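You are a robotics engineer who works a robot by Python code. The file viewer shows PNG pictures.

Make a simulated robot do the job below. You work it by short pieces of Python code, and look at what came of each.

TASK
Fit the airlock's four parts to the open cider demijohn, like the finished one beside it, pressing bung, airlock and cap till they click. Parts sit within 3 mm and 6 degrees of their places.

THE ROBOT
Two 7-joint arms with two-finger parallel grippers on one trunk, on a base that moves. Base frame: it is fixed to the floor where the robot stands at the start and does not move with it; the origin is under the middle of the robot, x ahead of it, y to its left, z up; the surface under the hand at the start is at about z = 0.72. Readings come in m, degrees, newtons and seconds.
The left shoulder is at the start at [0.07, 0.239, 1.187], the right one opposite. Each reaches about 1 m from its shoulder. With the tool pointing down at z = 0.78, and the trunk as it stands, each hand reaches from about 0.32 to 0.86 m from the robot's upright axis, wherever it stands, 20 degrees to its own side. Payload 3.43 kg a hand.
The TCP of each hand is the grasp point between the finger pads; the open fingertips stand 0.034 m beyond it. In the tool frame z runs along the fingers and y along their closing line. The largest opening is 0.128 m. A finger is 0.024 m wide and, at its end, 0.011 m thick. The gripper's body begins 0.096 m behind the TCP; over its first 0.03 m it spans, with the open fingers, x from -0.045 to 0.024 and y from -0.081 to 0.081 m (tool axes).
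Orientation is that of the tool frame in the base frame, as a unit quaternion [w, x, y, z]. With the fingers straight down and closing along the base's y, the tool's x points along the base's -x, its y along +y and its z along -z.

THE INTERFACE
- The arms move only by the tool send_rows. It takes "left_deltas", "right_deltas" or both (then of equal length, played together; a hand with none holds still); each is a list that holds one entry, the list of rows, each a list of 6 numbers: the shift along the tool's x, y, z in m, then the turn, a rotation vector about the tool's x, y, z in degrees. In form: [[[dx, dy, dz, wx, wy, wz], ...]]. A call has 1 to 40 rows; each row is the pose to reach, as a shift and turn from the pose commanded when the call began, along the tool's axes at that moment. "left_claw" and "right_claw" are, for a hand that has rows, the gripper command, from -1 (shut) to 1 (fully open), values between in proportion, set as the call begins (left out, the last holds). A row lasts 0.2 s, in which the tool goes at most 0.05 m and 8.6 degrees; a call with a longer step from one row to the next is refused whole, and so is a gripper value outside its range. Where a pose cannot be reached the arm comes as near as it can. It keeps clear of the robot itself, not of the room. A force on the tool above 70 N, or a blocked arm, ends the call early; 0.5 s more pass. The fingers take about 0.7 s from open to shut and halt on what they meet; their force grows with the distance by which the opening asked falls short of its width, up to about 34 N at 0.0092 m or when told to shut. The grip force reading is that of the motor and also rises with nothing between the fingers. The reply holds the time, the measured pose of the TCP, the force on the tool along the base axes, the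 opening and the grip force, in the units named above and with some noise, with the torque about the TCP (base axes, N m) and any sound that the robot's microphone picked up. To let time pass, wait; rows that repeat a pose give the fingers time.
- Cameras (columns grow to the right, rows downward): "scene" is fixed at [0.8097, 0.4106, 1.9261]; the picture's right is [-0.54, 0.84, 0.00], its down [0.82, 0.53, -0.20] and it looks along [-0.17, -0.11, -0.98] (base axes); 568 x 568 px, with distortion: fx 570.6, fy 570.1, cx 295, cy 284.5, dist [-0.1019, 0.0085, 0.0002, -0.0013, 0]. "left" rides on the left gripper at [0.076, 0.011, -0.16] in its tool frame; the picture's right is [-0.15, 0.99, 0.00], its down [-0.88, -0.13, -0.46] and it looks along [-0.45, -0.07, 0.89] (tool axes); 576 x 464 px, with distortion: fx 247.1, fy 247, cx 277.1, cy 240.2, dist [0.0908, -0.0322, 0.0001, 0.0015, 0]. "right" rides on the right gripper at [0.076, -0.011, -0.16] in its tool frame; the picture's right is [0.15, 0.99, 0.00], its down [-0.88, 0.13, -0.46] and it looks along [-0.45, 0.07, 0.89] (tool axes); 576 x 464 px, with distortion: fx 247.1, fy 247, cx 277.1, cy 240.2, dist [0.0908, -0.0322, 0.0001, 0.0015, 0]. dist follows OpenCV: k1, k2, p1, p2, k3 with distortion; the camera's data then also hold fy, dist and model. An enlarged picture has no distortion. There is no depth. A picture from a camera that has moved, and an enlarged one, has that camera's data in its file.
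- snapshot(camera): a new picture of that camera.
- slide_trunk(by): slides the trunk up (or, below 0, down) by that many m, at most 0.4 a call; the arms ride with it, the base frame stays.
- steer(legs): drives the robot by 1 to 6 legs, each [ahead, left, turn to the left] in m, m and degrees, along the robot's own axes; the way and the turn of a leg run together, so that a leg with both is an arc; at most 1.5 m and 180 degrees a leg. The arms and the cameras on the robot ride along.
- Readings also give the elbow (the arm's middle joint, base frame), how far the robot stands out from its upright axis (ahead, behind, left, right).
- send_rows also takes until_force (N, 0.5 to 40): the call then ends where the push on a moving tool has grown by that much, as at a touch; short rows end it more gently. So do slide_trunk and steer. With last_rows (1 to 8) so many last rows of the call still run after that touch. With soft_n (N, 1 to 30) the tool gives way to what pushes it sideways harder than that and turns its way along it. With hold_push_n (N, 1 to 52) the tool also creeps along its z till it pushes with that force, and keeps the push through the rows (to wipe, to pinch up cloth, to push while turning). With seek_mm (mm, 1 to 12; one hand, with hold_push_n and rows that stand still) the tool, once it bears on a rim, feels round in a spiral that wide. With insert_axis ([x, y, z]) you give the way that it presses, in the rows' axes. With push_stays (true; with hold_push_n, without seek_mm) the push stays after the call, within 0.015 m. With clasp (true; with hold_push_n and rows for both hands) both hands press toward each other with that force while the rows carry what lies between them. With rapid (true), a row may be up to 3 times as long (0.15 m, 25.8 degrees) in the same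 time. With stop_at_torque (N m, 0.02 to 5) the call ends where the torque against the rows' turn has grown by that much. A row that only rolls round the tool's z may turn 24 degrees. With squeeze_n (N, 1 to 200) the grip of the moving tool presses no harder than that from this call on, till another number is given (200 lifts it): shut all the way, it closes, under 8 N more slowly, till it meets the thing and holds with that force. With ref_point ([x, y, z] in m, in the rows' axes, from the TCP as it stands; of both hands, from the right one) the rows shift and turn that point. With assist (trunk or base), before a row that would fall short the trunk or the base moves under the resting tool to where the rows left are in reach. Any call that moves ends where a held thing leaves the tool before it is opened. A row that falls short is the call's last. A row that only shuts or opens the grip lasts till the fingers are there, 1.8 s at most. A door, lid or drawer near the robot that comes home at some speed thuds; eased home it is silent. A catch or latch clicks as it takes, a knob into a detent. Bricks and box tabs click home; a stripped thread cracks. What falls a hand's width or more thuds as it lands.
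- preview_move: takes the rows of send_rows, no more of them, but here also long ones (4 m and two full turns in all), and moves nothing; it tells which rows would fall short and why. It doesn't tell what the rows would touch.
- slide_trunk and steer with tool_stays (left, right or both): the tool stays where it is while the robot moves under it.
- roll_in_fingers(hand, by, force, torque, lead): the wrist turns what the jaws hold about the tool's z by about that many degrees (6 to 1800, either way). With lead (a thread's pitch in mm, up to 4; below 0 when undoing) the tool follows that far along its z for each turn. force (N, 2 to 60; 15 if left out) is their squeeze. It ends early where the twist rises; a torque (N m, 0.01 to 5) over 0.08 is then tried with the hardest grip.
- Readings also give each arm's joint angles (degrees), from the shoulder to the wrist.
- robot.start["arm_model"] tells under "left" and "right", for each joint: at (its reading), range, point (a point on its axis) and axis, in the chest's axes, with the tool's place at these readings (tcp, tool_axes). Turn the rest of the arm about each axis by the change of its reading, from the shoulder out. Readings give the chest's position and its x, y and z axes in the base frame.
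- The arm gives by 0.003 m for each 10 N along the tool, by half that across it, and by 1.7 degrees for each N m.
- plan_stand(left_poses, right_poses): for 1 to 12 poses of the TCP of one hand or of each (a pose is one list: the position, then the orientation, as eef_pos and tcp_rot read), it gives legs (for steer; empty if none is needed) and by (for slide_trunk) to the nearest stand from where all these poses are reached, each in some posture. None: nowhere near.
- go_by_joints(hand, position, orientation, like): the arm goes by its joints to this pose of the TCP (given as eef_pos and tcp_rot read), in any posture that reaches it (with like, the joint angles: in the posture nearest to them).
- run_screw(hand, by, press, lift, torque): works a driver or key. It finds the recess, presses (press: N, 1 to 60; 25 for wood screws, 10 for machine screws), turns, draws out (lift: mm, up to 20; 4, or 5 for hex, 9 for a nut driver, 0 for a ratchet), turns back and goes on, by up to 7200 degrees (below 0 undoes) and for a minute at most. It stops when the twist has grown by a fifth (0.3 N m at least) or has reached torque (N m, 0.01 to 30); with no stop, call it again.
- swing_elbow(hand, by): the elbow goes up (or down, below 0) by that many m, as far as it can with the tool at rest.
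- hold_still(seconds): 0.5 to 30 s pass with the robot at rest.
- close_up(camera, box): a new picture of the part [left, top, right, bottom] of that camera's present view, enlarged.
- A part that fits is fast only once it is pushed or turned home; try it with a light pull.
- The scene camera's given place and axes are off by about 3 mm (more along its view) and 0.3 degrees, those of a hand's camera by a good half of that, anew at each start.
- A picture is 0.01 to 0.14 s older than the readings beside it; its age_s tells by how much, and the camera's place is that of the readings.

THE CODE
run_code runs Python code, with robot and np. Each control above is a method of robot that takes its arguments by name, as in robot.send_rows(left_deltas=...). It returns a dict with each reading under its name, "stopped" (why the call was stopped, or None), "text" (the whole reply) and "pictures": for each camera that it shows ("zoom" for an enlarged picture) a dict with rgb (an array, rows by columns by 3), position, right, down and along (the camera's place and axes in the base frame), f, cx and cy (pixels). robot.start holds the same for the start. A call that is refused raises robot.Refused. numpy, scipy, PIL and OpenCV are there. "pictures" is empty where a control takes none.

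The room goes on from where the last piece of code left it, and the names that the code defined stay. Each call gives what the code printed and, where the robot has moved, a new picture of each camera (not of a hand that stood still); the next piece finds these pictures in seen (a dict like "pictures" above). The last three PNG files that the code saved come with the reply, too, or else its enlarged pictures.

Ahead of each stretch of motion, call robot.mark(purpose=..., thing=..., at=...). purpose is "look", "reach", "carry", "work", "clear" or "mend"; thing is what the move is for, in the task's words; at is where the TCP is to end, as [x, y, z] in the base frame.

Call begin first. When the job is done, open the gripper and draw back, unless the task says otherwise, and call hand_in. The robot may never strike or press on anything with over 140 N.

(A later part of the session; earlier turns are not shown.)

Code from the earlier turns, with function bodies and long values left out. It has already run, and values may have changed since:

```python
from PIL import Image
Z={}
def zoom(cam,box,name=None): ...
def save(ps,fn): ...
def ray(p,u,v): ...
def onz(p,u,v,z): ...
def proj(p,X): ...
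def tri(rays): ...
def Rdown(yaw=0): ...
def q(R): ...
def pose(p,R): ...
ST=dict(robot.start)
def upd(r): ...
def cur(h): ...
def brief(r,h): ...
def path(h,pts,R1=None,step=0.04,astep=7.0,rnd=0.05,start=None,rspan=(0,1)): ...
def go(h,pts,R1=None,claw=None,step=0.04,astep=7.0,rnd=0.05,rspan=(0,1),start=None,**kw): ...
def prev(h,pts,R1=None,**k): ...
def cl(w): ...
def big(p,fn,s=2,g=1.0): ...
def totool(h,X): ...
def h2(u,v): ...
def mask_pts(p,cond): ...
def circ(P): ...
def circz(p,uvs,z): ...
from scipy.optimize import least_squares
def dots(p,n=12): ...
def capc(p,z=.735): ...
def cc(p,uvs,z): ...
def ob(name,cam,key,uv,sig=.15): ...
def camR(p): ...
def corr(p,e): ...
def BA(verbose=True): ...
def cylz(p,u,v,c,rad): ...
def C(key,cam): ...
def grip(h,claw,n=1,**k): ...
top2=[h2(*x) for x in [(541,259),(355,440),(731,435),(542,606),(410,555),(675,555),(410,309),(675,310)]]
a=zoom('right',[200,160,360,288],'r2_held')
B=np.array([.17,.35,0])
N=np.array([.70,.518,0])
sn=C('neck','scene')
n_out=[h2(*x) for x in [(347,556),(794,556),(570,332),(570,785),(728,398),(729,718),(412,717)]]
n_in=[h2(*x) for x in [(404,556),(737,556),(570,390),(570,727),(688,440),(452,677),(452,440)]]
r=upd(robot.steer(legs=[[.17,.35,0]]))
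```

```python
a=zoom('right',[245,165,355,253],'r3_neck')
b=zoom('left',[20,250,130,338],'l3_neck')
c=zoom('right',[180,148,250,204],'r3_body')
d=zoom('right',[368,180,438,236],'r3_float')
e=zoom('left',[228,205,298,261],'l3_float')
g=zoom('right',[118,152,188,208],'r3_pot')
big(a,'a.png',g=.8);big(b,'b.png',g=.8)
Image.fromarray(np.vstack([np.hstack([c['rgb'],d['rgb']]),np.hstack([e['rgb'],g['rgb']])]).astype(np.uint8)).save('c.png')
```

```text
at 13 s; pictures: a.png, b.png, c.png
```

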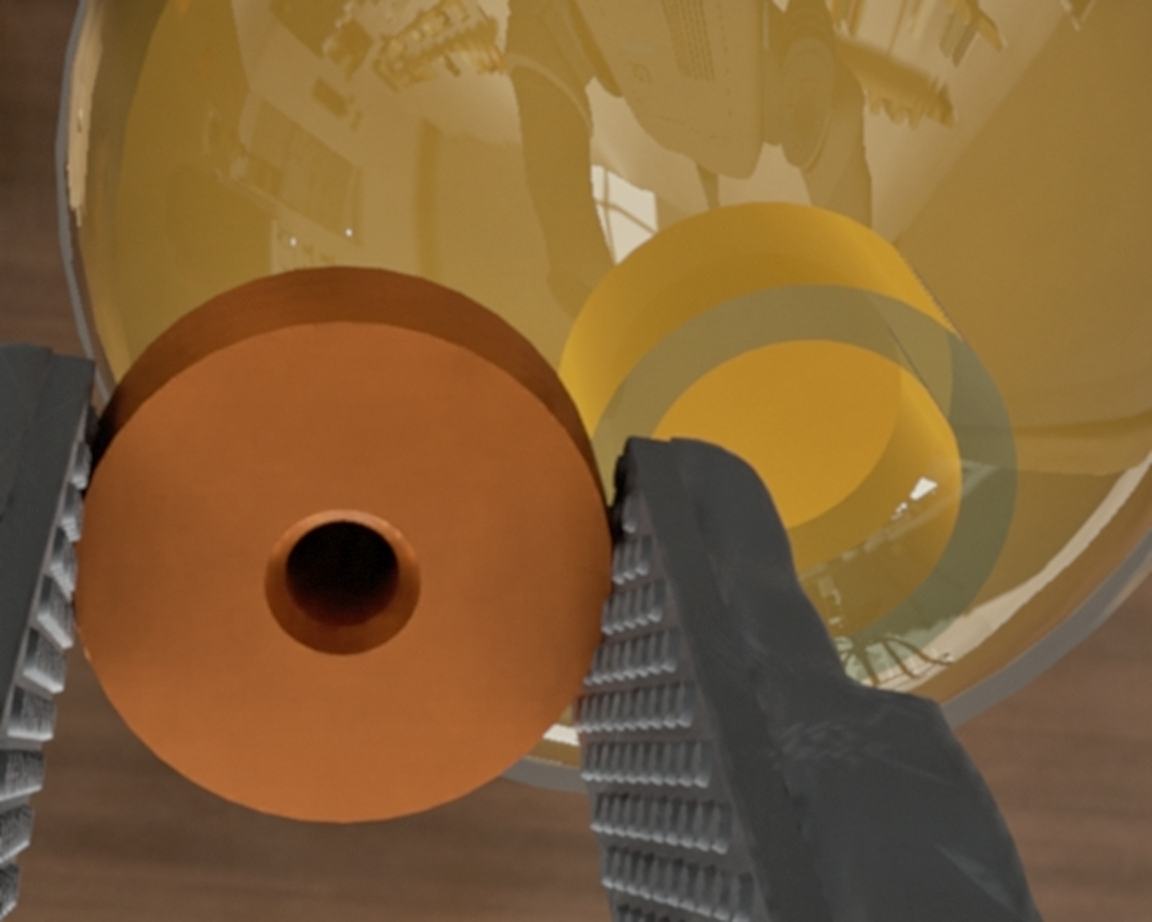

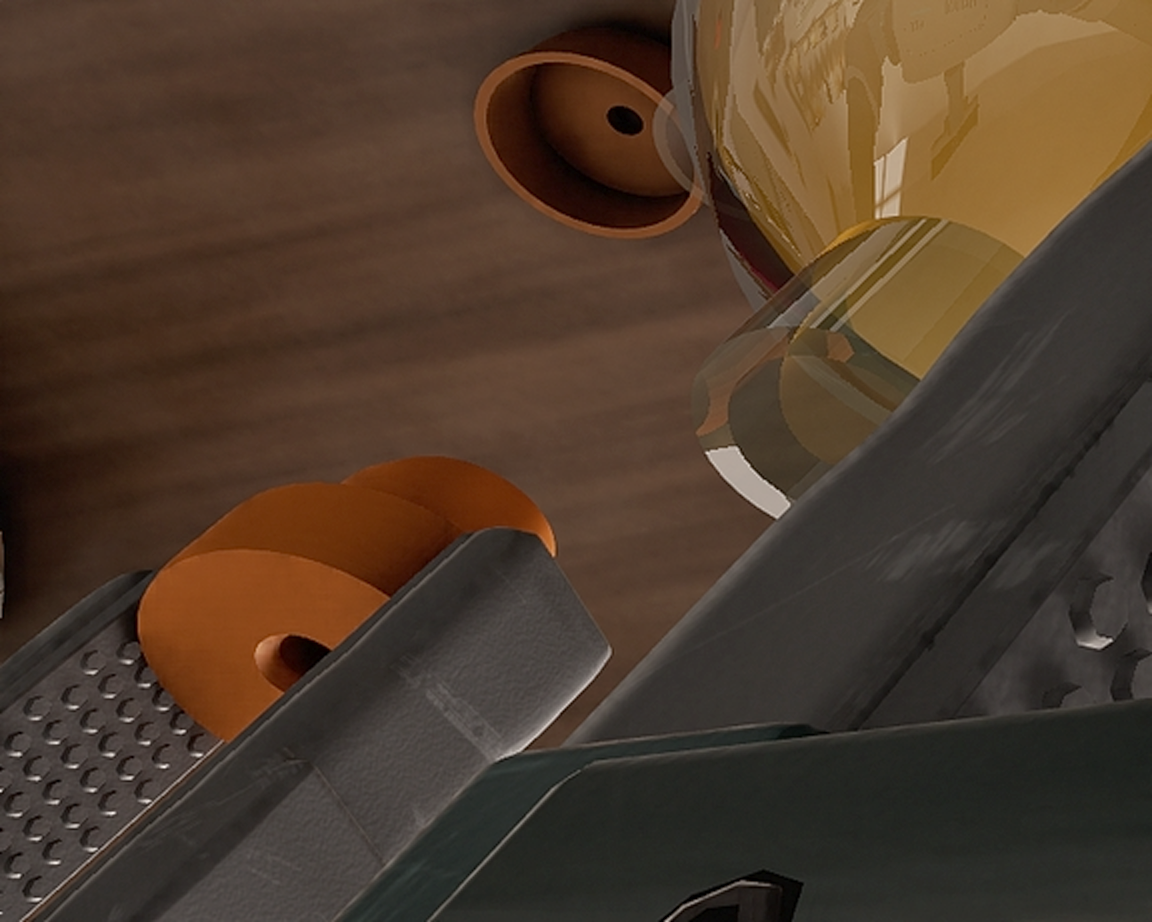

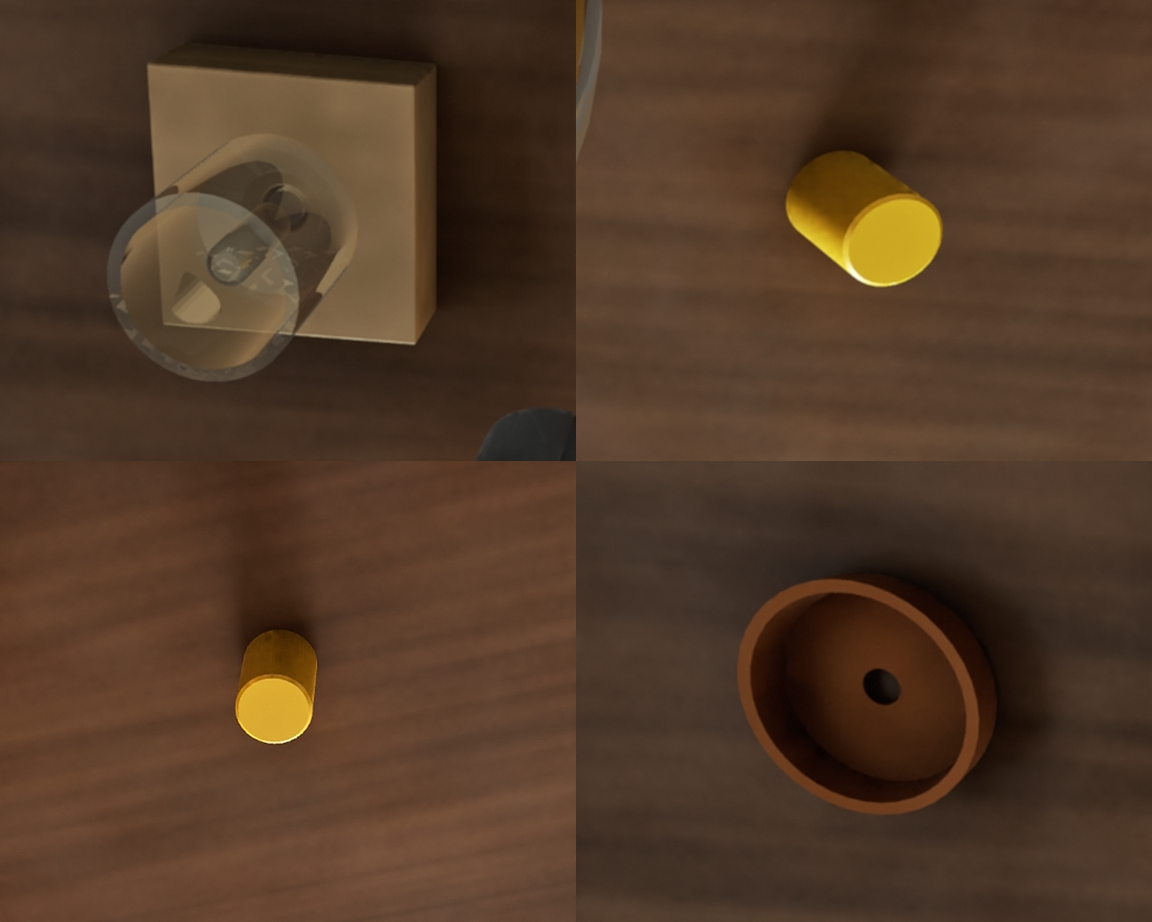

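```python
def H(l): return [h2(*x) for x in l]
def circfix(p,uvs,z,rad):
    P=np.array([onz(p,u,v,z) for u,v in uvs])[:,:2]
    s=least_squares(lambda c:np.linalg.norm(P-c,axis=1)-rad,circ(P)[0]);return s.x,np.std(s.fun)
rn_out=H([(592,450),(808,284),(1017,475),(950,328),(660,345),(950,630),(900,665)])
rn_in=H([(655,432),(808,340),(961,478),(905,370),(710,372),(900,600),(850,630)])
ob('neck','scene','neck',h2(570.5,557.5));ob('neck','right','r3_neck',cc(Z['r3_neck'],rn_out,.97),.2);cc(Z['r3_neck'],rn_in,.97)
ln_out=H([(692,405),(705,455),(740,495),(778,519),(715,352),(780,327),(850,350),(900,395)])
ob('neck','left','l3_neck',cc(Z['l3_neck'],ln_out,.97),.4)
ob('pot','left','l3_neck',h2(625,120));ob('pot','right','r3_pot',(882-576,686.5-461))
ob('b1','right','r3_body',(148,64),.2);ob('b2','right','r3_body',(415,85),.2);ob('b3','right','r3_body',(415,344),.2)
ob('rim','right','r3_body',cc(Z['r3_body'],[(107,278),(299,295),(192,192),(212,381),(135,218),(272,356)],.824),.2)
ob('float','scene','yellow',h2(604,567));ob('float','right','r3_float',(894-576,241));ob('float','left','l3_float',(274,710-461))
rb=H([(76,585),(612,560),(345,322),(340,822),(160,755),(530,748),(155,400),(530,391)])
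ob('bung3','right','r3_neck',cc(Z['r3_neck'],rb,1.052))
lb=H([(138,615),(160,565),(240,549),(330,566),(388,596),(165,690),(226,742)])
ob('bung3','left','l3_neck',cc(Z['l3_neck'],lb,1.052),.4)
ob('bung','right','r2_pre',cc(Z['r2_pre'],top2,.747))
PT=BA()
p3=C('r3_neck','right');l3=C('l3_neck','left')
print('R neck',circz(p3,rn_out,PT['neck'][2]),'bung',circz(p3,rb,PT['bung3'][2]))
print('L neck',circfix(l3,ln_out,PT['neck'][2],.0213),'bung',circfix(l3,lb,PT['bung3'][2],.0207))
cb=circfix(l3,lb,PT['bung3'][2],.0207)[0]
print('flange low',cylz(l3,*h2(400,500),cb,.0207),'plug low',[cylz(l3,*h2(*x),cb,.015) for x in[(500,476),(530,500),(470,461)]])
```

```text
[0.7126 0.522 ] 0.023366589363380263 0.00014834829884847136
[0.7124 0.5217] 0.01724851526145123 5.406508925619011e-05
[0.7211 0.4772] 0.02024311592482981 0.0009766698562865329
[0.7416 0.3555] 0.018803230431109666 0.00037010835502355766
[0.6955 0.4699] 0.020143951084919832 0.00013649039110737374
[0.6943 0.4716] 0.02050567732426235 0.0002426751004364302
[0.6189 0.0772] 0.02063559988328856 4.6058962974100625e-05
chi2 28.83583473066653 n 42
scene [ 2.2353 -2.7825  2.3492] [-0.1868  0.2343 -0.0291]
left [0.9774 0.284  1.0328] [ 0.0037 -0.0457 -0.1184]
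right [-1.0399  0.5028 -0.3503] [ 0.0446  0.2189 -0.0015]
left [0.3205 0.4722 1.3225] [ 0.027  -0.1235 -0.0758] [ 0.0245 -0.0105 -0.0015]
left [0.4905 0.8227 1.3234] [0.0557 0.1475 0.11  ] [-0.0237  0.001  -0.0229]
right [0.4784 0.0141 1.3165] [0.1563 0.0454 0.1833] [-0.006   0.0387 -0.0264]
right [0.5431 0.0675 0.9295] [-0.4603  0.2375  0.0159] [-0.0169 -0.0326 -0.0026]
right [0.5468 0.0593 0.9912] [ 0.1866 -0.3649 -0.1763] [0.0353 0.014  0.0608]
right [0.6202 0.4588 1.2329] [ 0.0294  0.1245 -0.0344] [-0.0032  0.025  -0.0322]
b1 [0.7141 0.325  0.7508] [1.3368 1.1825 1.7108]
b1low [0.7138 0.3255 0.7197] [1.8074 1.8541 2.3795]
b2 [0.7099 0.3845 0.7513] [1.3409 1.1793 1.7291]
b3 [0.7693 0.3883 0.7518] [1.4255 1.2078 2.2088]
bung [0.6196 0.0764 0.7473] [1.3039 1.1489 1.7681]
bung3 [0.6969 0.47   1.0499] [1.1867 1.0544 1.5643]
cap [ 0.6517 -0.113   0.7307] [1.3487 1.2982 1.8095]
float [0.7571 0.741  0.7542] [1.4881 1.2762 2.0785]
hole [0.7411 0.3565 0.7513] [1.498  1.3872 1.8472]
neck [0.7003 0.5136 1.0059] [1.1912 1.0466 1.5511]
pot [0.7796 0.2344 0.7234] [1.3738 1.2019 1.7833]
rim [0.7414 0.3567 0.8255] [1.2901 1.1481 1.6533]
[]
R neck (array([0.7003, 0.5134]), np.float64(0.020243881023355947), np.float64(0.00012500178401394553)) bung (array([0.6968, 0.4699]), np.float64(0.020433325668371246), np.float64(0.00012899088441299545))
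L neck (array([0.7022, 0.5158]), np.float64(0.0019512246990684903)) bung (array([0.697, 0.47 ]), np.float64(0.00024107079817681232))
flange low [1.0369, 1.0089] plug low [[1.0226, 0.9999], [1.0228, 1.0007], [1.0225, 1.0015]]
at 13 s; pictures: none, as the robot has not moved
```

```python
def rel(h,ds,**k):
    p,R=cur(h);return go(h,[p+np.array(d) for d in ds],None,**k)
robot.mark(purpose='carry',thing='bung',at=[.7003,.5135,1.062])
r=rel('right',[[.0035,.0435,0],[.0035,.0435,-.011]],step=.02,rnd=.015)
a=zoom('right',[225,165,335,253],'r4_neck')
b=zoom('left',[50,260,130,324],'l4_neck')
big(a,'a.png',g=.8);big(b,'b.png',g=.7);print(a['position'],b['position'])
```

```text
t 14.1 stopped None
right [0.7019 0.5144 1.0634] rot err [ 0.     -0.1146  0.    ] F [-0.7, 0.2, 0.3] T [0.02, 0.0, 0.01] w 0.0402 gf 33.8 J [100.1, -4.6, -84.8, 83.3, -80.8, 95.3, -91.2]
[0.6254 0.5027 1.2207] [0.4905 0.8229 1.3234]
at 14 s; pictures: scene, right, a.png, b.png
```

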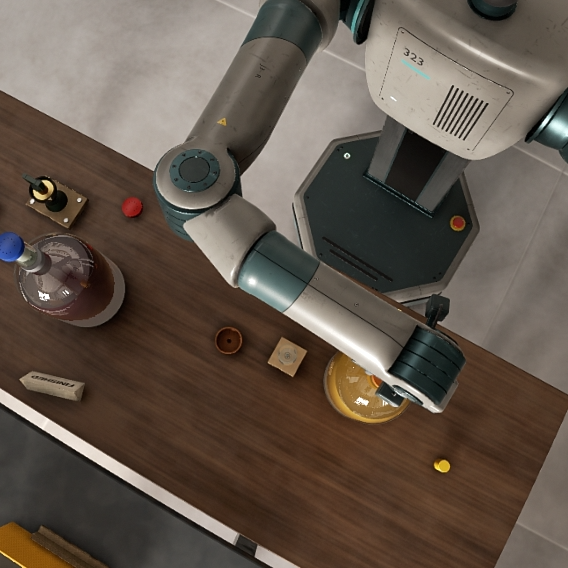

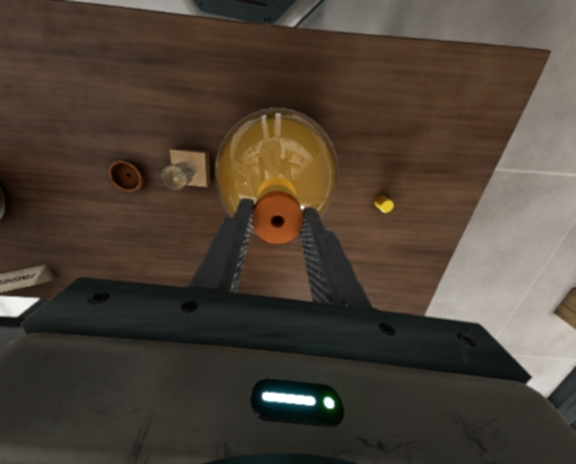

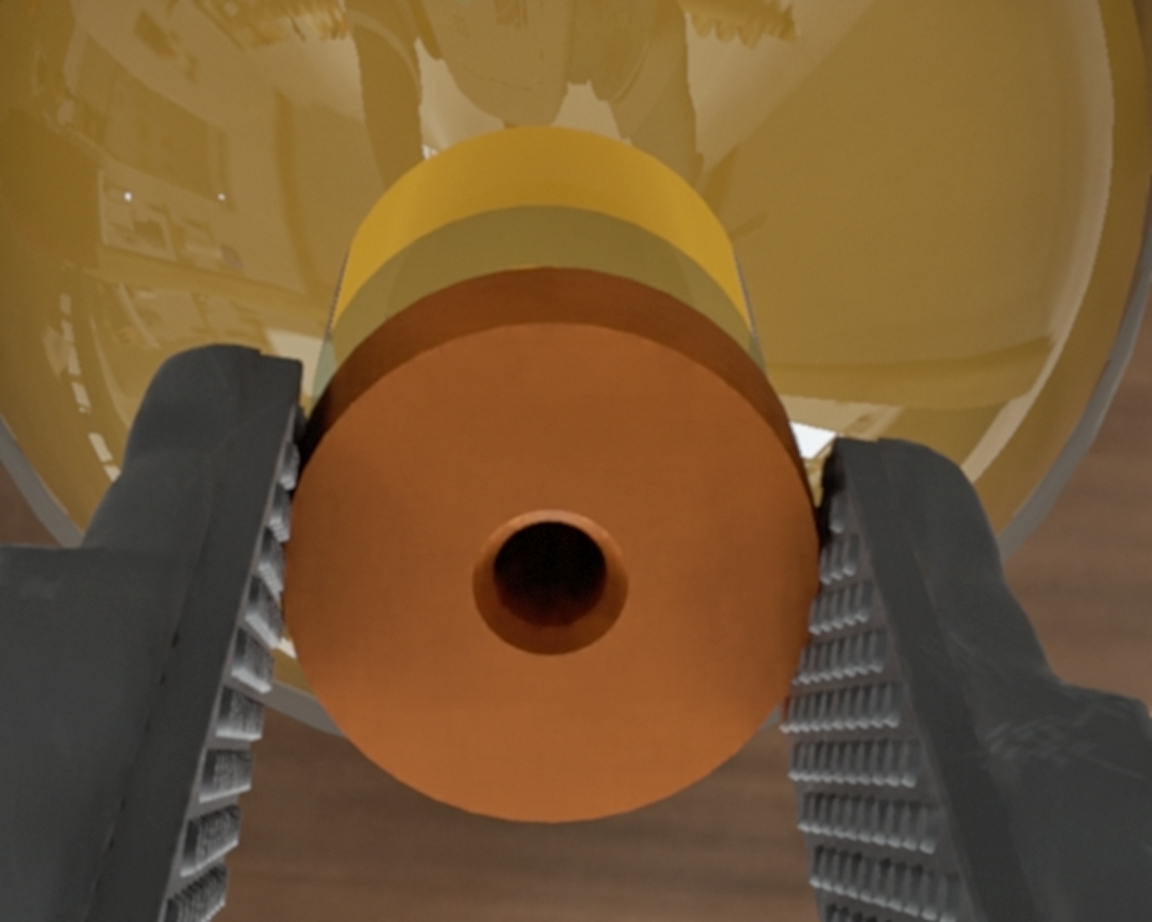

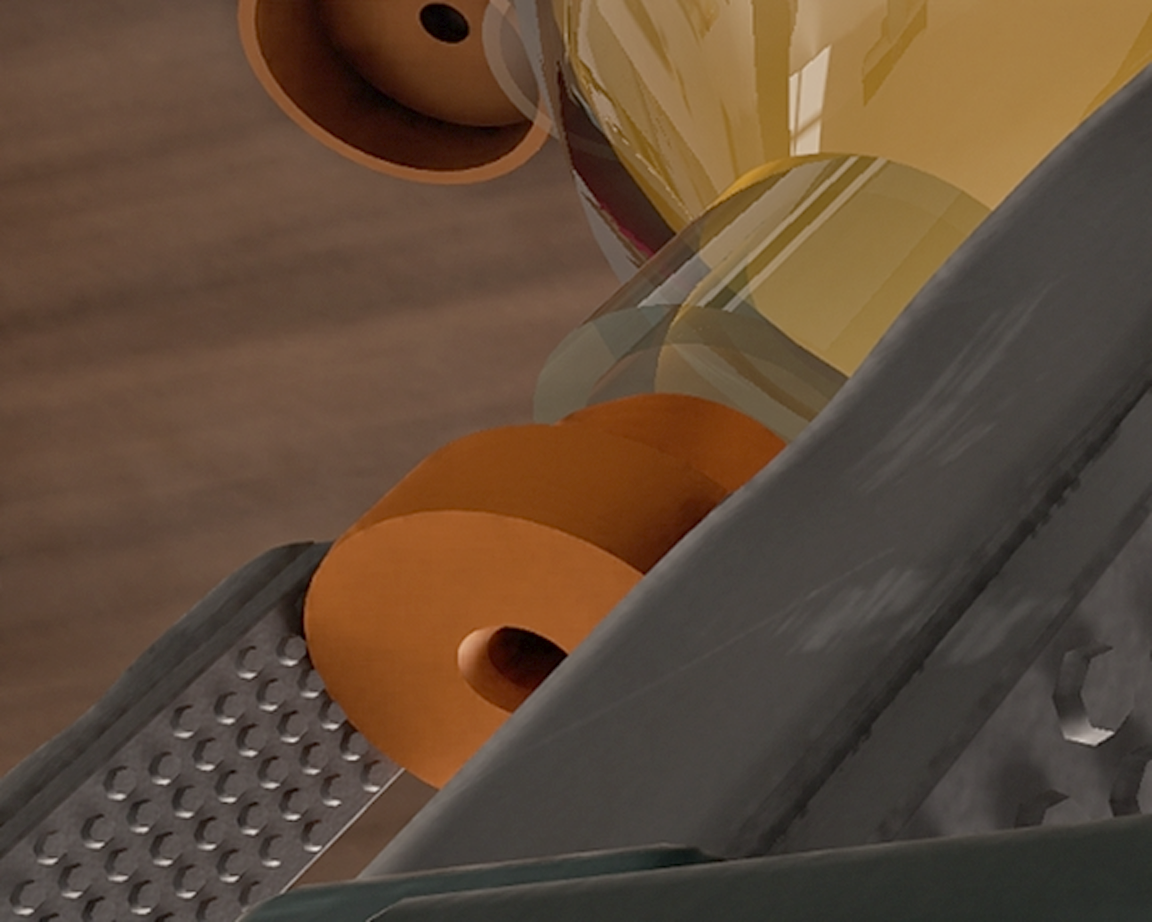

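```python
def fitcircle3(views,x0,rad=None):
    # horizontal circle seen in several views: returns cx,cy,z,r
    def res(x):
        out=[]
        for p,uvs in views:
            P=np.array([onz(p,u,v,x[2]) for u,v in uvs])[:,:2]
            out+=list(np.linalg.norm(P-x[:2],axis=1)-(rad or x[3]))
        return np.array(out)*1000
    s=least_squares(res,x0 if rad is None else x0[:3],x_scale=.001);return s.x,np.std(s.fun)
p4=C('r4_neck','right');l4=C('l4_neck','left')
rn4=H([(545,205),(450,222),(385,263),(335,328),(640,228),(700,268),(750,335)])
ln4=H([(534,405),(545,366),(575,331),(620,311),(680,305),(740,320),(800,352)])
rb4=H([(284,585),(819,560),(552,322),(548,822),(367,755),(737,748),(362,400),(737,391)])
lb4=H([(305,615),(330,552),(380,520),(450,511),(560,530),(640,573),(340,708),(405,768)])
print('neck',fitcircle3([(p4,rn4),(l4,ln4)],[.7,.513,1.005,.0204]))
print('bung',fitcircle3([(p4,rb4),(l4,lb4)],[.7,.513,1.038,.0204]))
print('neck prev',fitcircle3([(p3,rn_out),(l4,ln4),(C('neck','scene'),n_out)],[.7,.513,1.005,.0204]))
print('neck prev',fitcircle3([(p3,rn_out),(l4,ln4)],[.7,.513,1.005,.0204]))
print('plug',circz(l4,H([(565,418),(610,400),(660,393),(720,404),(760,422),(785,441)]),1.011))
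```

```text
neck (array([0.7012, 0.5125, 1.0029, 0.0194]), np.float64(0.30649700832178234))
bung (array([0.702 , 0.5134, 1.0373, 0.0207]), np.float64(0.253328802670122))
neck prev (array([0.7006, 0.5139, 1.0047, 0.0202]), np.float64(0.3966427897432744))
neck prev (array([0.7009, 0.5139, 1.0044, 0.0202]), np.float64(0.3718404394220291))
plug (array([0.7028, 0.5142]), np.float64(0.015885854521084382), np.float64(0.00018896541700403504))
at 14 s; pictures: none, as the robot has not moved
```

```python
robot.mark(purpose='work',thing='bung',at=[.7008,.514,1.042])
rows=[[.0011,-.0003,z,0,0,0] for z in (.003,.006,.009,.012,.015,.018,.021,.024)]
r=upd(robot.send_rows(right_deltas=[rows],until_force=8));brief(r,'right');print(r['text'][:200], [k for k in r if 'sound' in k])
a=zoom('right',[225,165,335,253],'r5_neck')
b=zoom('left',[50,260,130,324],'l5_neck')
save([a,b],'a.png')
```

```text
t 15.9 stopped None
right [0.6993 0.5129 1.0426] rot err [ 0.     -0.3438  0.    ] F [1.9, -0.3, 4.9] T [0.04, -0.05, -0.01] w 0.0402 gf 33.9 J [98.5, -4.3, -86.0, 84.5, -82.3, 94.0, -90.7]
t: 15.9
left_eef_pos: [0.5666, 0.812, 1.1636]
left_tcp_rot: [0.0, 0.0, 1.0, -0.001]
left_wrist_force: [0.1, -0.2, 0.2]
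left_torque: [0.0, -0.03, 0.0]
left_grip_width: 0.1281
left_grip_force: 0.2
left_ []
at 16 s; pictures: scene, right, a.png
```

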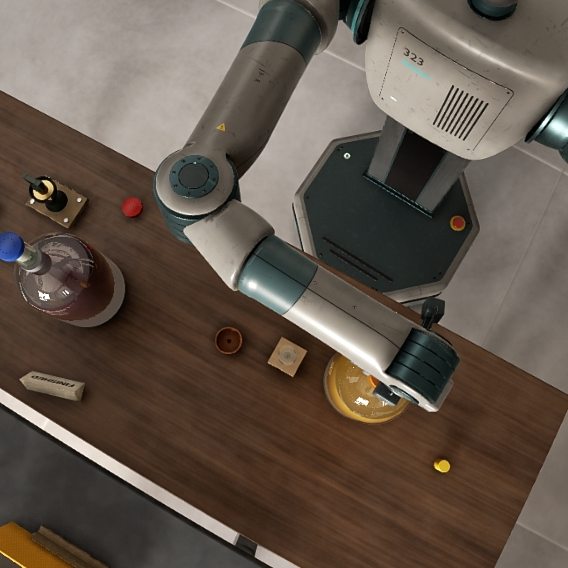

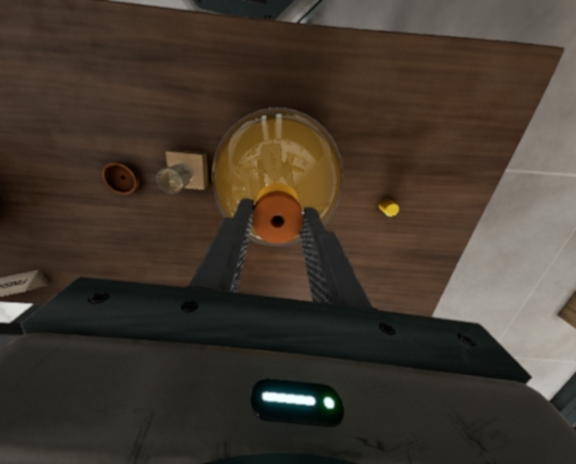

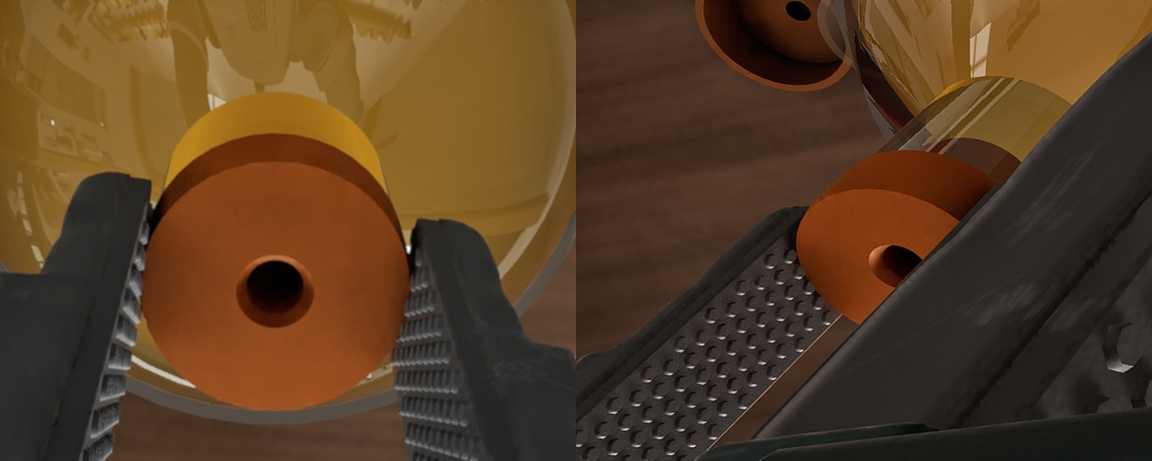

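```python
KEYS=set(robot.start.keys())
def extra(r):
    for l in r['text'].split('\n'):
        if l.split(':')[0] not in KEYS: print('  >>',l)
extra(r)
r=upd(robot.send_rows(right_deltas=[[[-.0003,0,0,0,0,0]]*6],hold_push_n=25));brief(r,'right');extra(r)
a=zoom('right',[225,165,335,253],'r6_neck')
b=zoom('left',[50,260,130,324],'l6_neck')
save([a,b],'a.png')
```

```text
>> right joints allow a turn about the tool's z of: [290.0, -80.0]
t 17.3 stopped None
right [0.7009 0.5148 1.0404] rot err [ 0.3449 -0.5723 -0.2309] F [4.0, 1.7, 24.5] T [0.03, -0.09, -0.04] w 0.0402 gf 33.6 J [98.3, -4.3, -86.1, 84.4, -82.7, 93.6, -90.7]
  >> left_mean force: [0.02, -0.01, 0.01]
  >> right_mean force: [3.8, 0.72, 22.08]
  >> right joints allow a turn about the tool's z of: [280.0, -80.0]
  >> heard: snap
at 17 s; pictures: scene, a.png
```

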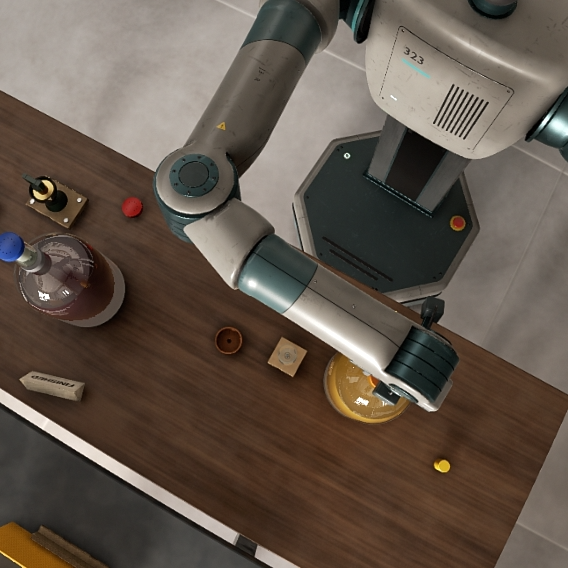

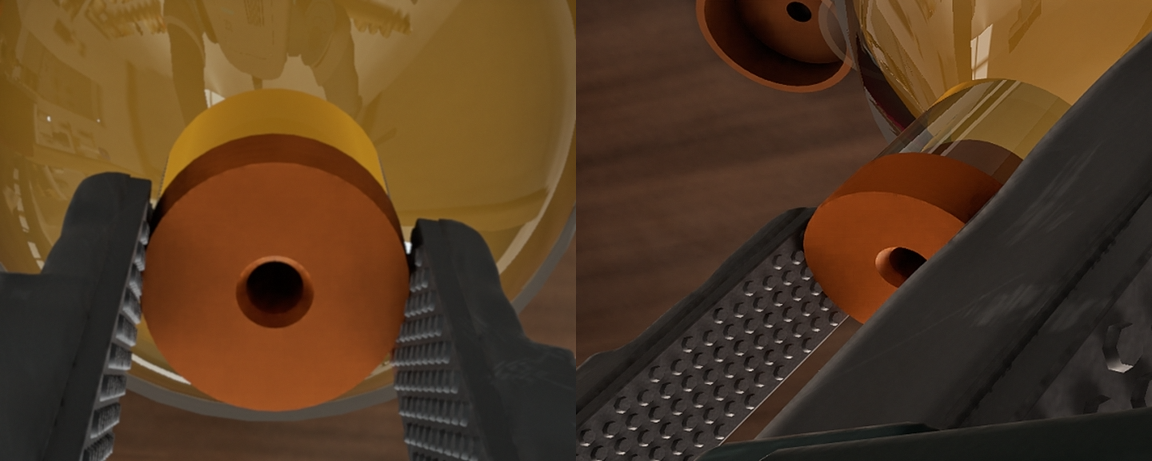

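```python
def pull(h,target=4.0):
    r=upd(robot.send_rows(**{h+'_deltas':[[[0,0,-.001,0,0,0],[0,0,-.002,0,0,0]]]}));brief(r,h);extra(r)
    fz=ST[h+'_wrist_force'][2]
    if fz>-target+1.5:
        d=min((fz+target)*.0003+.0005,.012)
        r=upd(robot.send_rows(**{h+'_deltas':[[[0,0,-d*t,0,0,0] for t in(.4,.75,1)]]}));brief(r,h);extra(r)
pull('right')
```

```text
t 17.9 stopped None
right [0.7008 0.5148 1.0404] rot err [ 0.2303 -0.5725 -0.2303] F [3.0, 1.2, 20.2] T [0.01, -0.13, -0.1] w 0.0402 gf 32.9 J [98.4, -4.3, -86.1, 84.5, -82.7, 93.7, -90.6]
  >> right joints allow a turn about the tool's z of: [280.0, -80.0]
t 18.7 stopped None
right [0.701  0.5148 1.0404] rot err [ 0.2299 -0.3433 -0.2299] F [1.4, 0.5, 3.4] T [0.08, -0.12, -0.12] w 0.0402 gf 33.6 J [98.4, -4.3, -86.1, 84.5, -82.5, 93.8, -90.5]
  >> right joints allow a turn about the tool's z of: [290.0, -80.0]
at 19 s; pictures: scene
```

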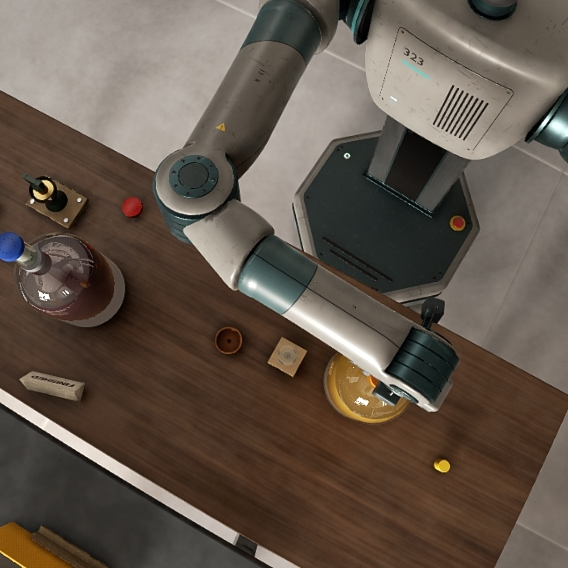

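```python
r=upd(robot.send_rows(right_deltas=[[[0,0,-.002,0,0,0],[0,0,-.0036,0,0,0]]]));brief(r,'right');extra(r)
# geometry of the airlock body from the side view
rbod=C('r1_body','right');ax=PT['rim']
def axz(p,u,v,c):
    o,d=ray(p,u,v);t=(np.array(c[:2])-o[:2])@d[:2]/(d[:2]@d[:2]);X=o+t*d;return round(float(X[2]),4),round(float(np.linalg.norm(X[:2]-c[:2])),4)
for n,uv in dict(hole=(478,327),floor=(552,400),tubetop=(770,622),tubetip=(785,635),collarR=(528,292),chamberlowR=(650,318),tubeR=(800,610)).items():print(n,axz(rbod,*h2(*uv),ax))
print(circz(rbod,H([(1064,708),(975,651),(895,663),(845,844),(790,832),(1000,790),(1040,668),(930,827)]),ax[2]))
print(circz(rbod,H([(1038,712),(965,668),(855,829),(765,778),(985,782),(820,707)]),ax[2]))
sy=C('yellow','scene');print(circz(sy,H([(415,522),(440,450),(520,419),(435,590),(475,427)]),.72),circz(sy,H([(492,567),(709,567),(600,453),(602,682)]),.753))
```

```text
t 19.3 stopped None
right [0.701  0.5149 1.0404] rot err [ 0.0003 -0.3438 -0.1146] F [0.4, -0.1, -6.3] T [0.14, -0.11, -0.11] w 0.0402 gf 33.2 J [98.4, -4.3, -86.0, 84.5, -82.4, 93.8, -90.5]
  >> right joints allow a turn about the tool's z of: [290.0, -80.0]
hole (0.7512, 0.0002)
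floor (0.7667, 0.0001)
tubetop (0.8062, 0.0004)
tubetip (0.8084, 0.0002)
collarR (0.7506, 0.0089)
chamberlowR (0.764, 0.0183)
tubeR (0.8066, 0.0034)
(array([0.7414, 0.3566]), np.float64(0.0187939910003146), np.float64(0.00037166979762018895))
(array([0.7414, 0.3561]), np.float64(0.015996242283999776), np.float64(0.00021462086536343873))
(array([0.7571, 0.7404]), np.float64(0.01187964138928285), np.float64(8.613585922530342e-05)) (array([0.7571, 0.7411]), np.float64(0.012037509463671436), np.float64(6.302379697825631e-05))
at 19 s; pictures: scene
```

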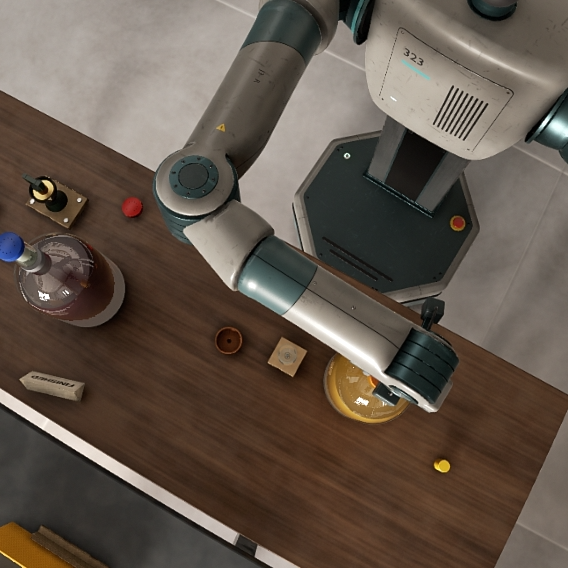

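```python
print('neck base',cylz(p3,*h2(770,202),PT['neck'],.0203))
SEAT=np.array([.7010,.5149,1.0404])
robot.mark(purpose='clear',thing='bung',at=[.701,.515,1.08])
r=grip('right',cl(.066));extra(r)
a=zoom('right',[225,165,335,253],'r7_neck');b=zoom('left',[50,260,130,324],'l7_neck');P7=cur('right')
robot.mark(purpose='reach',thing='airlock',at=[.7414,.3566,.825])
r=go('right',[[.701,.515,1.095],[.7414,.3566,1.085],[.7414,.3566,.89]],Rdown(-50),rnd=.04,rspan=(.08,.7));extra(r)
c=zoom('right',[200,150,360,278],'r8_body')
big(a,'a.png',g=.8);big(b,'b.png',g=.7);big(c,'c.png',g=.7)
```

```text
neck base [0.977, 0.8666]
t 20.9 stopped None
right [0.7011 0.5149 1.0406] rot err [ 0.0002 -0.2292 -0.1146] F [0.2, -0.4, -0.3] T [0.0, -0.01, 0.0] w 0.0662 gf 0.0 J [98.4, -4.4, -86.0, 84.3, -82.3, 93.9, -90.6]
  >> left_mean force: [-0.02, 0.01, -0.1]
  >> right_mean force: [0.48, 0.01, -0.05]
  >> right joints allow a turn about the tool's z of: [290.0, -80.0]
t 24.3 stopped None
right [0.7405 0.356  0.8925] rot err [ -0.1522   0.0559 -49.6945] F [0.7, -0.3, -0.2] T [-0.01, -0.01, -0.01] w 0.0662 gf 0.0 J [87.9, 15.6, -95.7, 97.7, -93.0, 84.0, -48.0]
  >> right joints allow a turn about the tool's z of: [220.0, -120.0]
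at 24 s; pictures: scene, right, a.png, b.png, c.png
```

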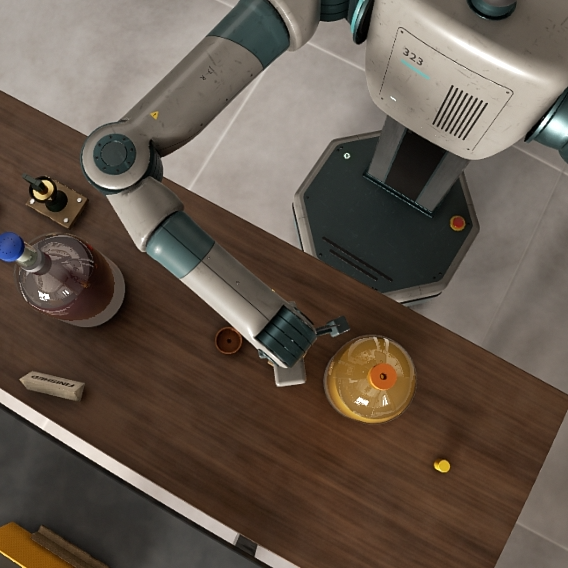

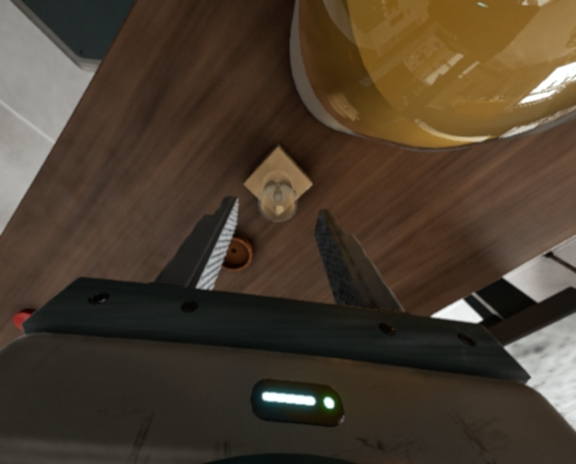

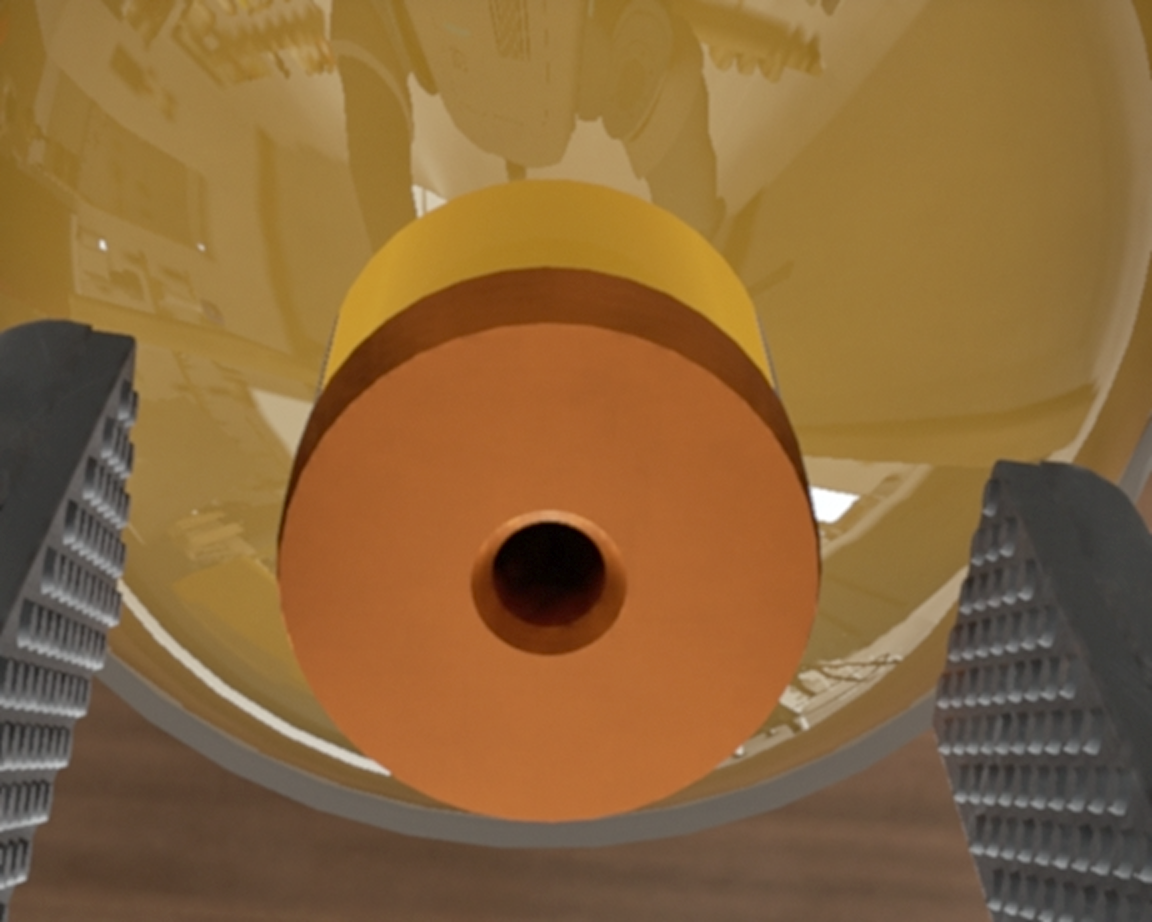

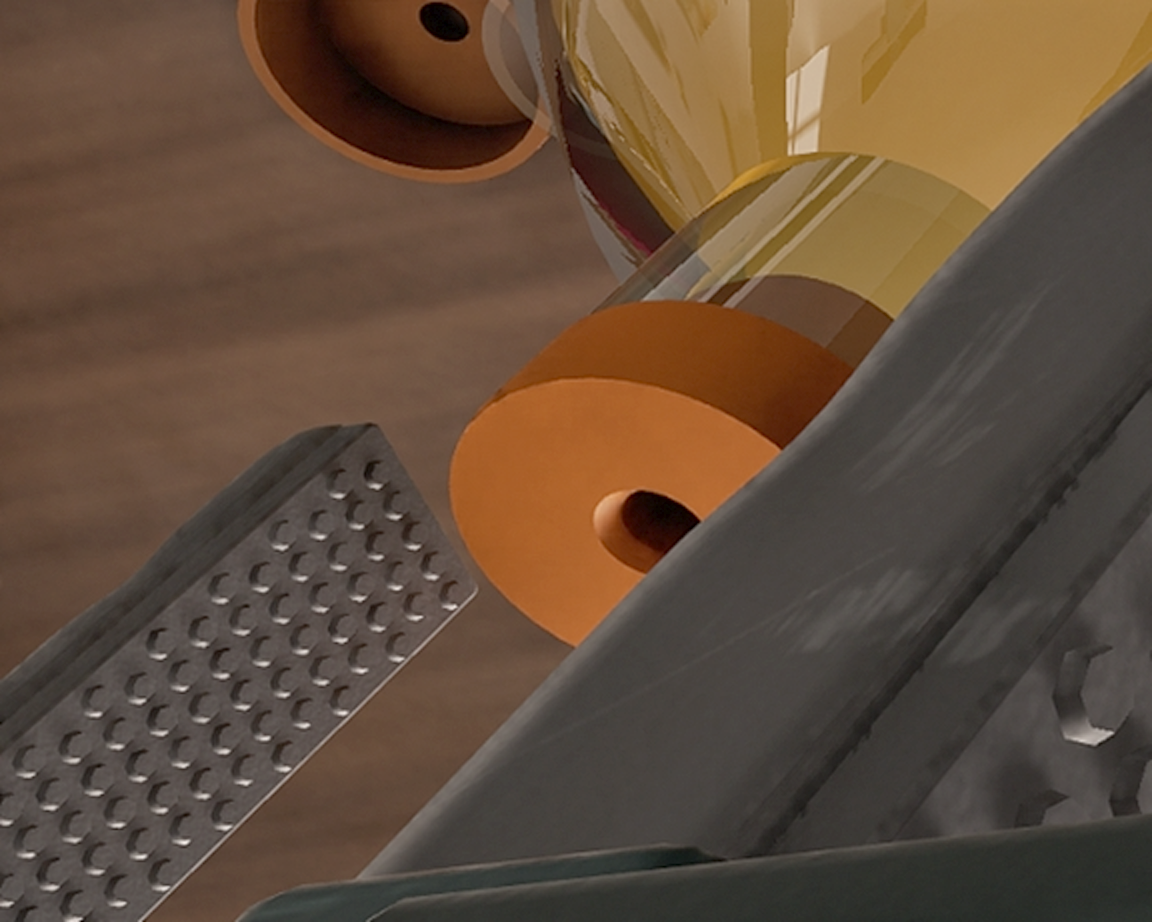

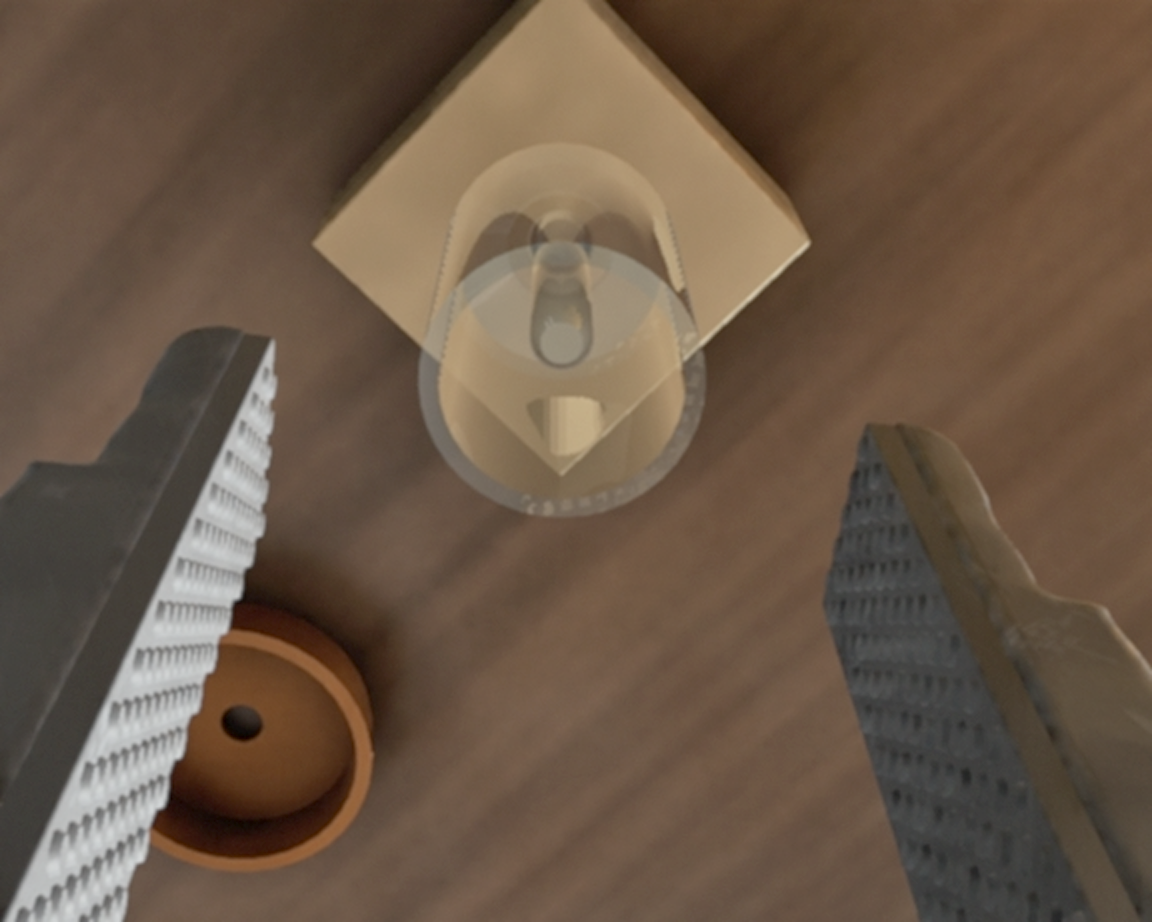

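```python
sz=zoom('scene',[350,345,414,409],'s_bung')
r8=H([(418,380),(706,380),(562,243),(562,517),(460,478),(664,478),(460,283),(664,283)])
ob('rim','right','r8_body',cc(Z['r8_body'],r8,.8255),.2)
ob('b1','right','r8_body',h2(313,244),.2);ob('b3','right','r8_body',h2(811,243),.2);ob('pot','right','r8_body',h2(242,722),.2)
rb7=H([(279,585),(819,570),(551,323),(548,822),(365,755),(737,748),(360,400),(737,392)])
lb7=H([(450,485),(470,425),(520,388),(590,377),(700,399),(782,450),(485,575),(574,646)])
ob('seat','right','r7_neck',cc(Z['r7_neck'],rb7,1.017));ob('seat','left','l7_neck',cc(Z['l7_neck'],lb7,1.017),.3)
cn=mask_pts(sz,lambda r,g,b:(r>1.75*g)&(r>120))
ob('seat','scene','s_bung',cc(sz,cn[::10],1.017),.25)
PT=BA()
p8=C('r8_body','right');pc,Rc=cur('right')
tips=np.array([onz(p8,*h2(*uv),p8['position'][2]-.194) for uv in [(273,339),(866,424),(824,605),(265,528)]]);print('tips',tips.mean(0))
print('rim',circz(p8,r8,PT['rim'][2]))
save([sz],'a.png')
```

```text
[0.7413 0.3558] 0.018875623655421937 6.7874565958129e-05
[0.7018 0.5149] 0.020497244463901575 0.00012041624830877296
[0.7009 0.5145] 0.020526346868809185 9.142803564757732e-05
[0.7035 0.5086] 0.02060121826599073 0.00043735643519949153
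chi2 44.74539606996529 n 53
scene [ 2.1022 -2.3621  1.2265] [-0.1262  0.2688  0.0037]
left [ 0.8413 -0.3184 -0.1832] [ 0.0268 -0.054  -0.079 ]
right [-1.0796 -0.6631 -1.1847] [0.0299 0.2102 0.0263]
left [0.3205 0.4722 1.3225] [ 0.0863 -0.1403 -0.0738] [ 0.0329  0.0016 -0.0075]
left [0.4905 0.8227 1.3234] [0.2525 0.1745 0.244 ] [-0.0305  0.0418 -0.0232]
left [0.4911 0.8241 1.3237] [-0.2675 -0.0612 -0.1763] [ 0.0031 -0.0546  0.0143]
right [0.4784 0.0141 1.3165] [0.1382 0.0162 0.1803] [ 0.0033  0.0335 -0.0308]
right [0.5431 0.0675 0.9295] [-0.4754  0.2216  0.0145] [-0.0158 -0.0337 -0.0027]
right [0.5468 0.0593 0.9912] [ 0.1622 -0.3679 -0.084 ] [0.0367 0.0098 0.0729]
right [0.6202 0.4588 1.2329] [0.126  0.4003 0.0508] [-0.0178  0.0409 -0.0227]
right [0.6253 0.5035 1.2003] [-0.2103 -0.3397 -0.0259] [ 0.0243 -0.0149 -0.0012]
right [0.6837 0.4059 1.051 ] [ 0.1679  0.0133 -0.1749] [-0.0245  0.0078 -0.0101]
b1 [0.7133 0.3249 0.7507] [0.6782 0.6901 1.6063]
b1low [0.7129 0.3255 0.7196] [1.3949 1.6039 2.3066]
b2 [0.709  0.3845 0.7512] [0.7262 0.7216 1.639 ]
b3 [0.7685 0.3883 0.7515] [0.8061 0.6817 2.1179]
bung [0.6184 0.0762 0.7471] [0.683  0.6721 1.6475]
bung3 [0.696  0.4699 1.0499] [0.7086 0.6392 1.5144]
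cap [ 0.6504 -0.1135  0.7306] [0.7457 0.8375 1.7177]
float [0.7565 0.7415 0.7539] [0.9199 0.9064 1.9663]
hole [0.7403 0.3565 0.7512] [0.9536 1.0292 1.7587]
neck [0.6997 0.5137 1.0055] [0.6697 0.6463 1.4934]
pot [0.7787 0.2343 0.7228] [0.6845 0.7026 1.6631]
rim [0.7405 0.3566 0.8256] [0.648  0.6552 1.5656]
seat [0.7002 0.5141 1.0175] [0.7    0.6654 1.6093]
[('neck', 'left', [2.1, 1.2]), ('seat', 'scene', [0.4, 1.6])]
tips [0.7403 0.3559 0.8578]
rim (array([0.7404, 0.3564]), np.float64(0.018924018784499164), np.float64(7.013785948569213e-05))
at 24 s; pictures: a.png
```

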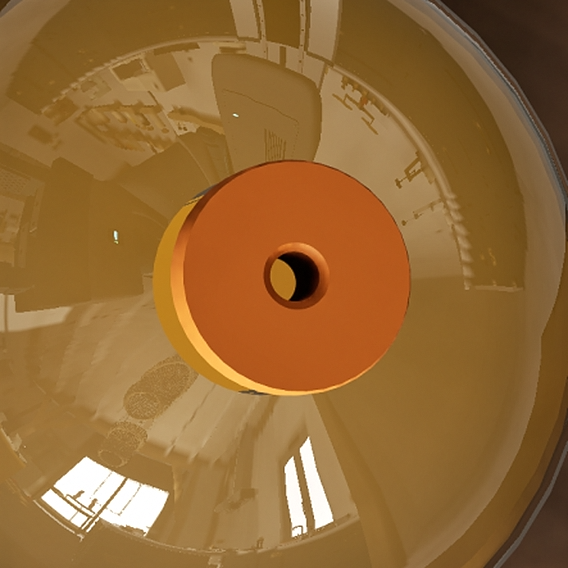

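```python
robot.mark(purpose='reach',thing='airlock',at=[.7405,.3565,.823])
r=rel('right',[[0,.0003,-.0695]],step=.025);extra(r)
if r['stopped'] is None:
    r=grip('right',-1);extra(r)
c=zoom('right',[200,160,360,288],'r9_body');P9=cur('right')
big(c,'a.png',g=.7);print(c['position'])
```

```text
t 25.8 stopped None
right [0.7412 0.3552 0.8226] rot err [ -0.1522   0.0559 -49.6945] F [0.9, -0.5, 0.3] T [0.0, -0.02, 0.01] w 0.0662 gf 0.1 J [82.4, 15.0, -98.9, 95.1, -98.6, 79.9, -48.9]
  >> right joints allow a turn about the tool's z of: [230.0, -120.0]
t 26.8 stopped None
right [0.7417 0.3546 0.8231] rot err [ -0.36    -0.0403 -49.6462] F [-0.6, 0.2, -0.4] T [0.02, -0.02, -0.02] w 0.0364 gf 34.1 J [82.4, 14.8, -98.9, 94.9, -98.4, 80.0, -48.9]
  >> left_mean force: [0.37, -0.05, 0.45]
  >> right_mean force: [0.17, 0.05, -0.05]
  >> right joints allow a turn about the tool's z of: [230.0, -120.0]
[0.6855 0.4061 0.9833]
at 27 s; pictures: scene, right, a.png
```

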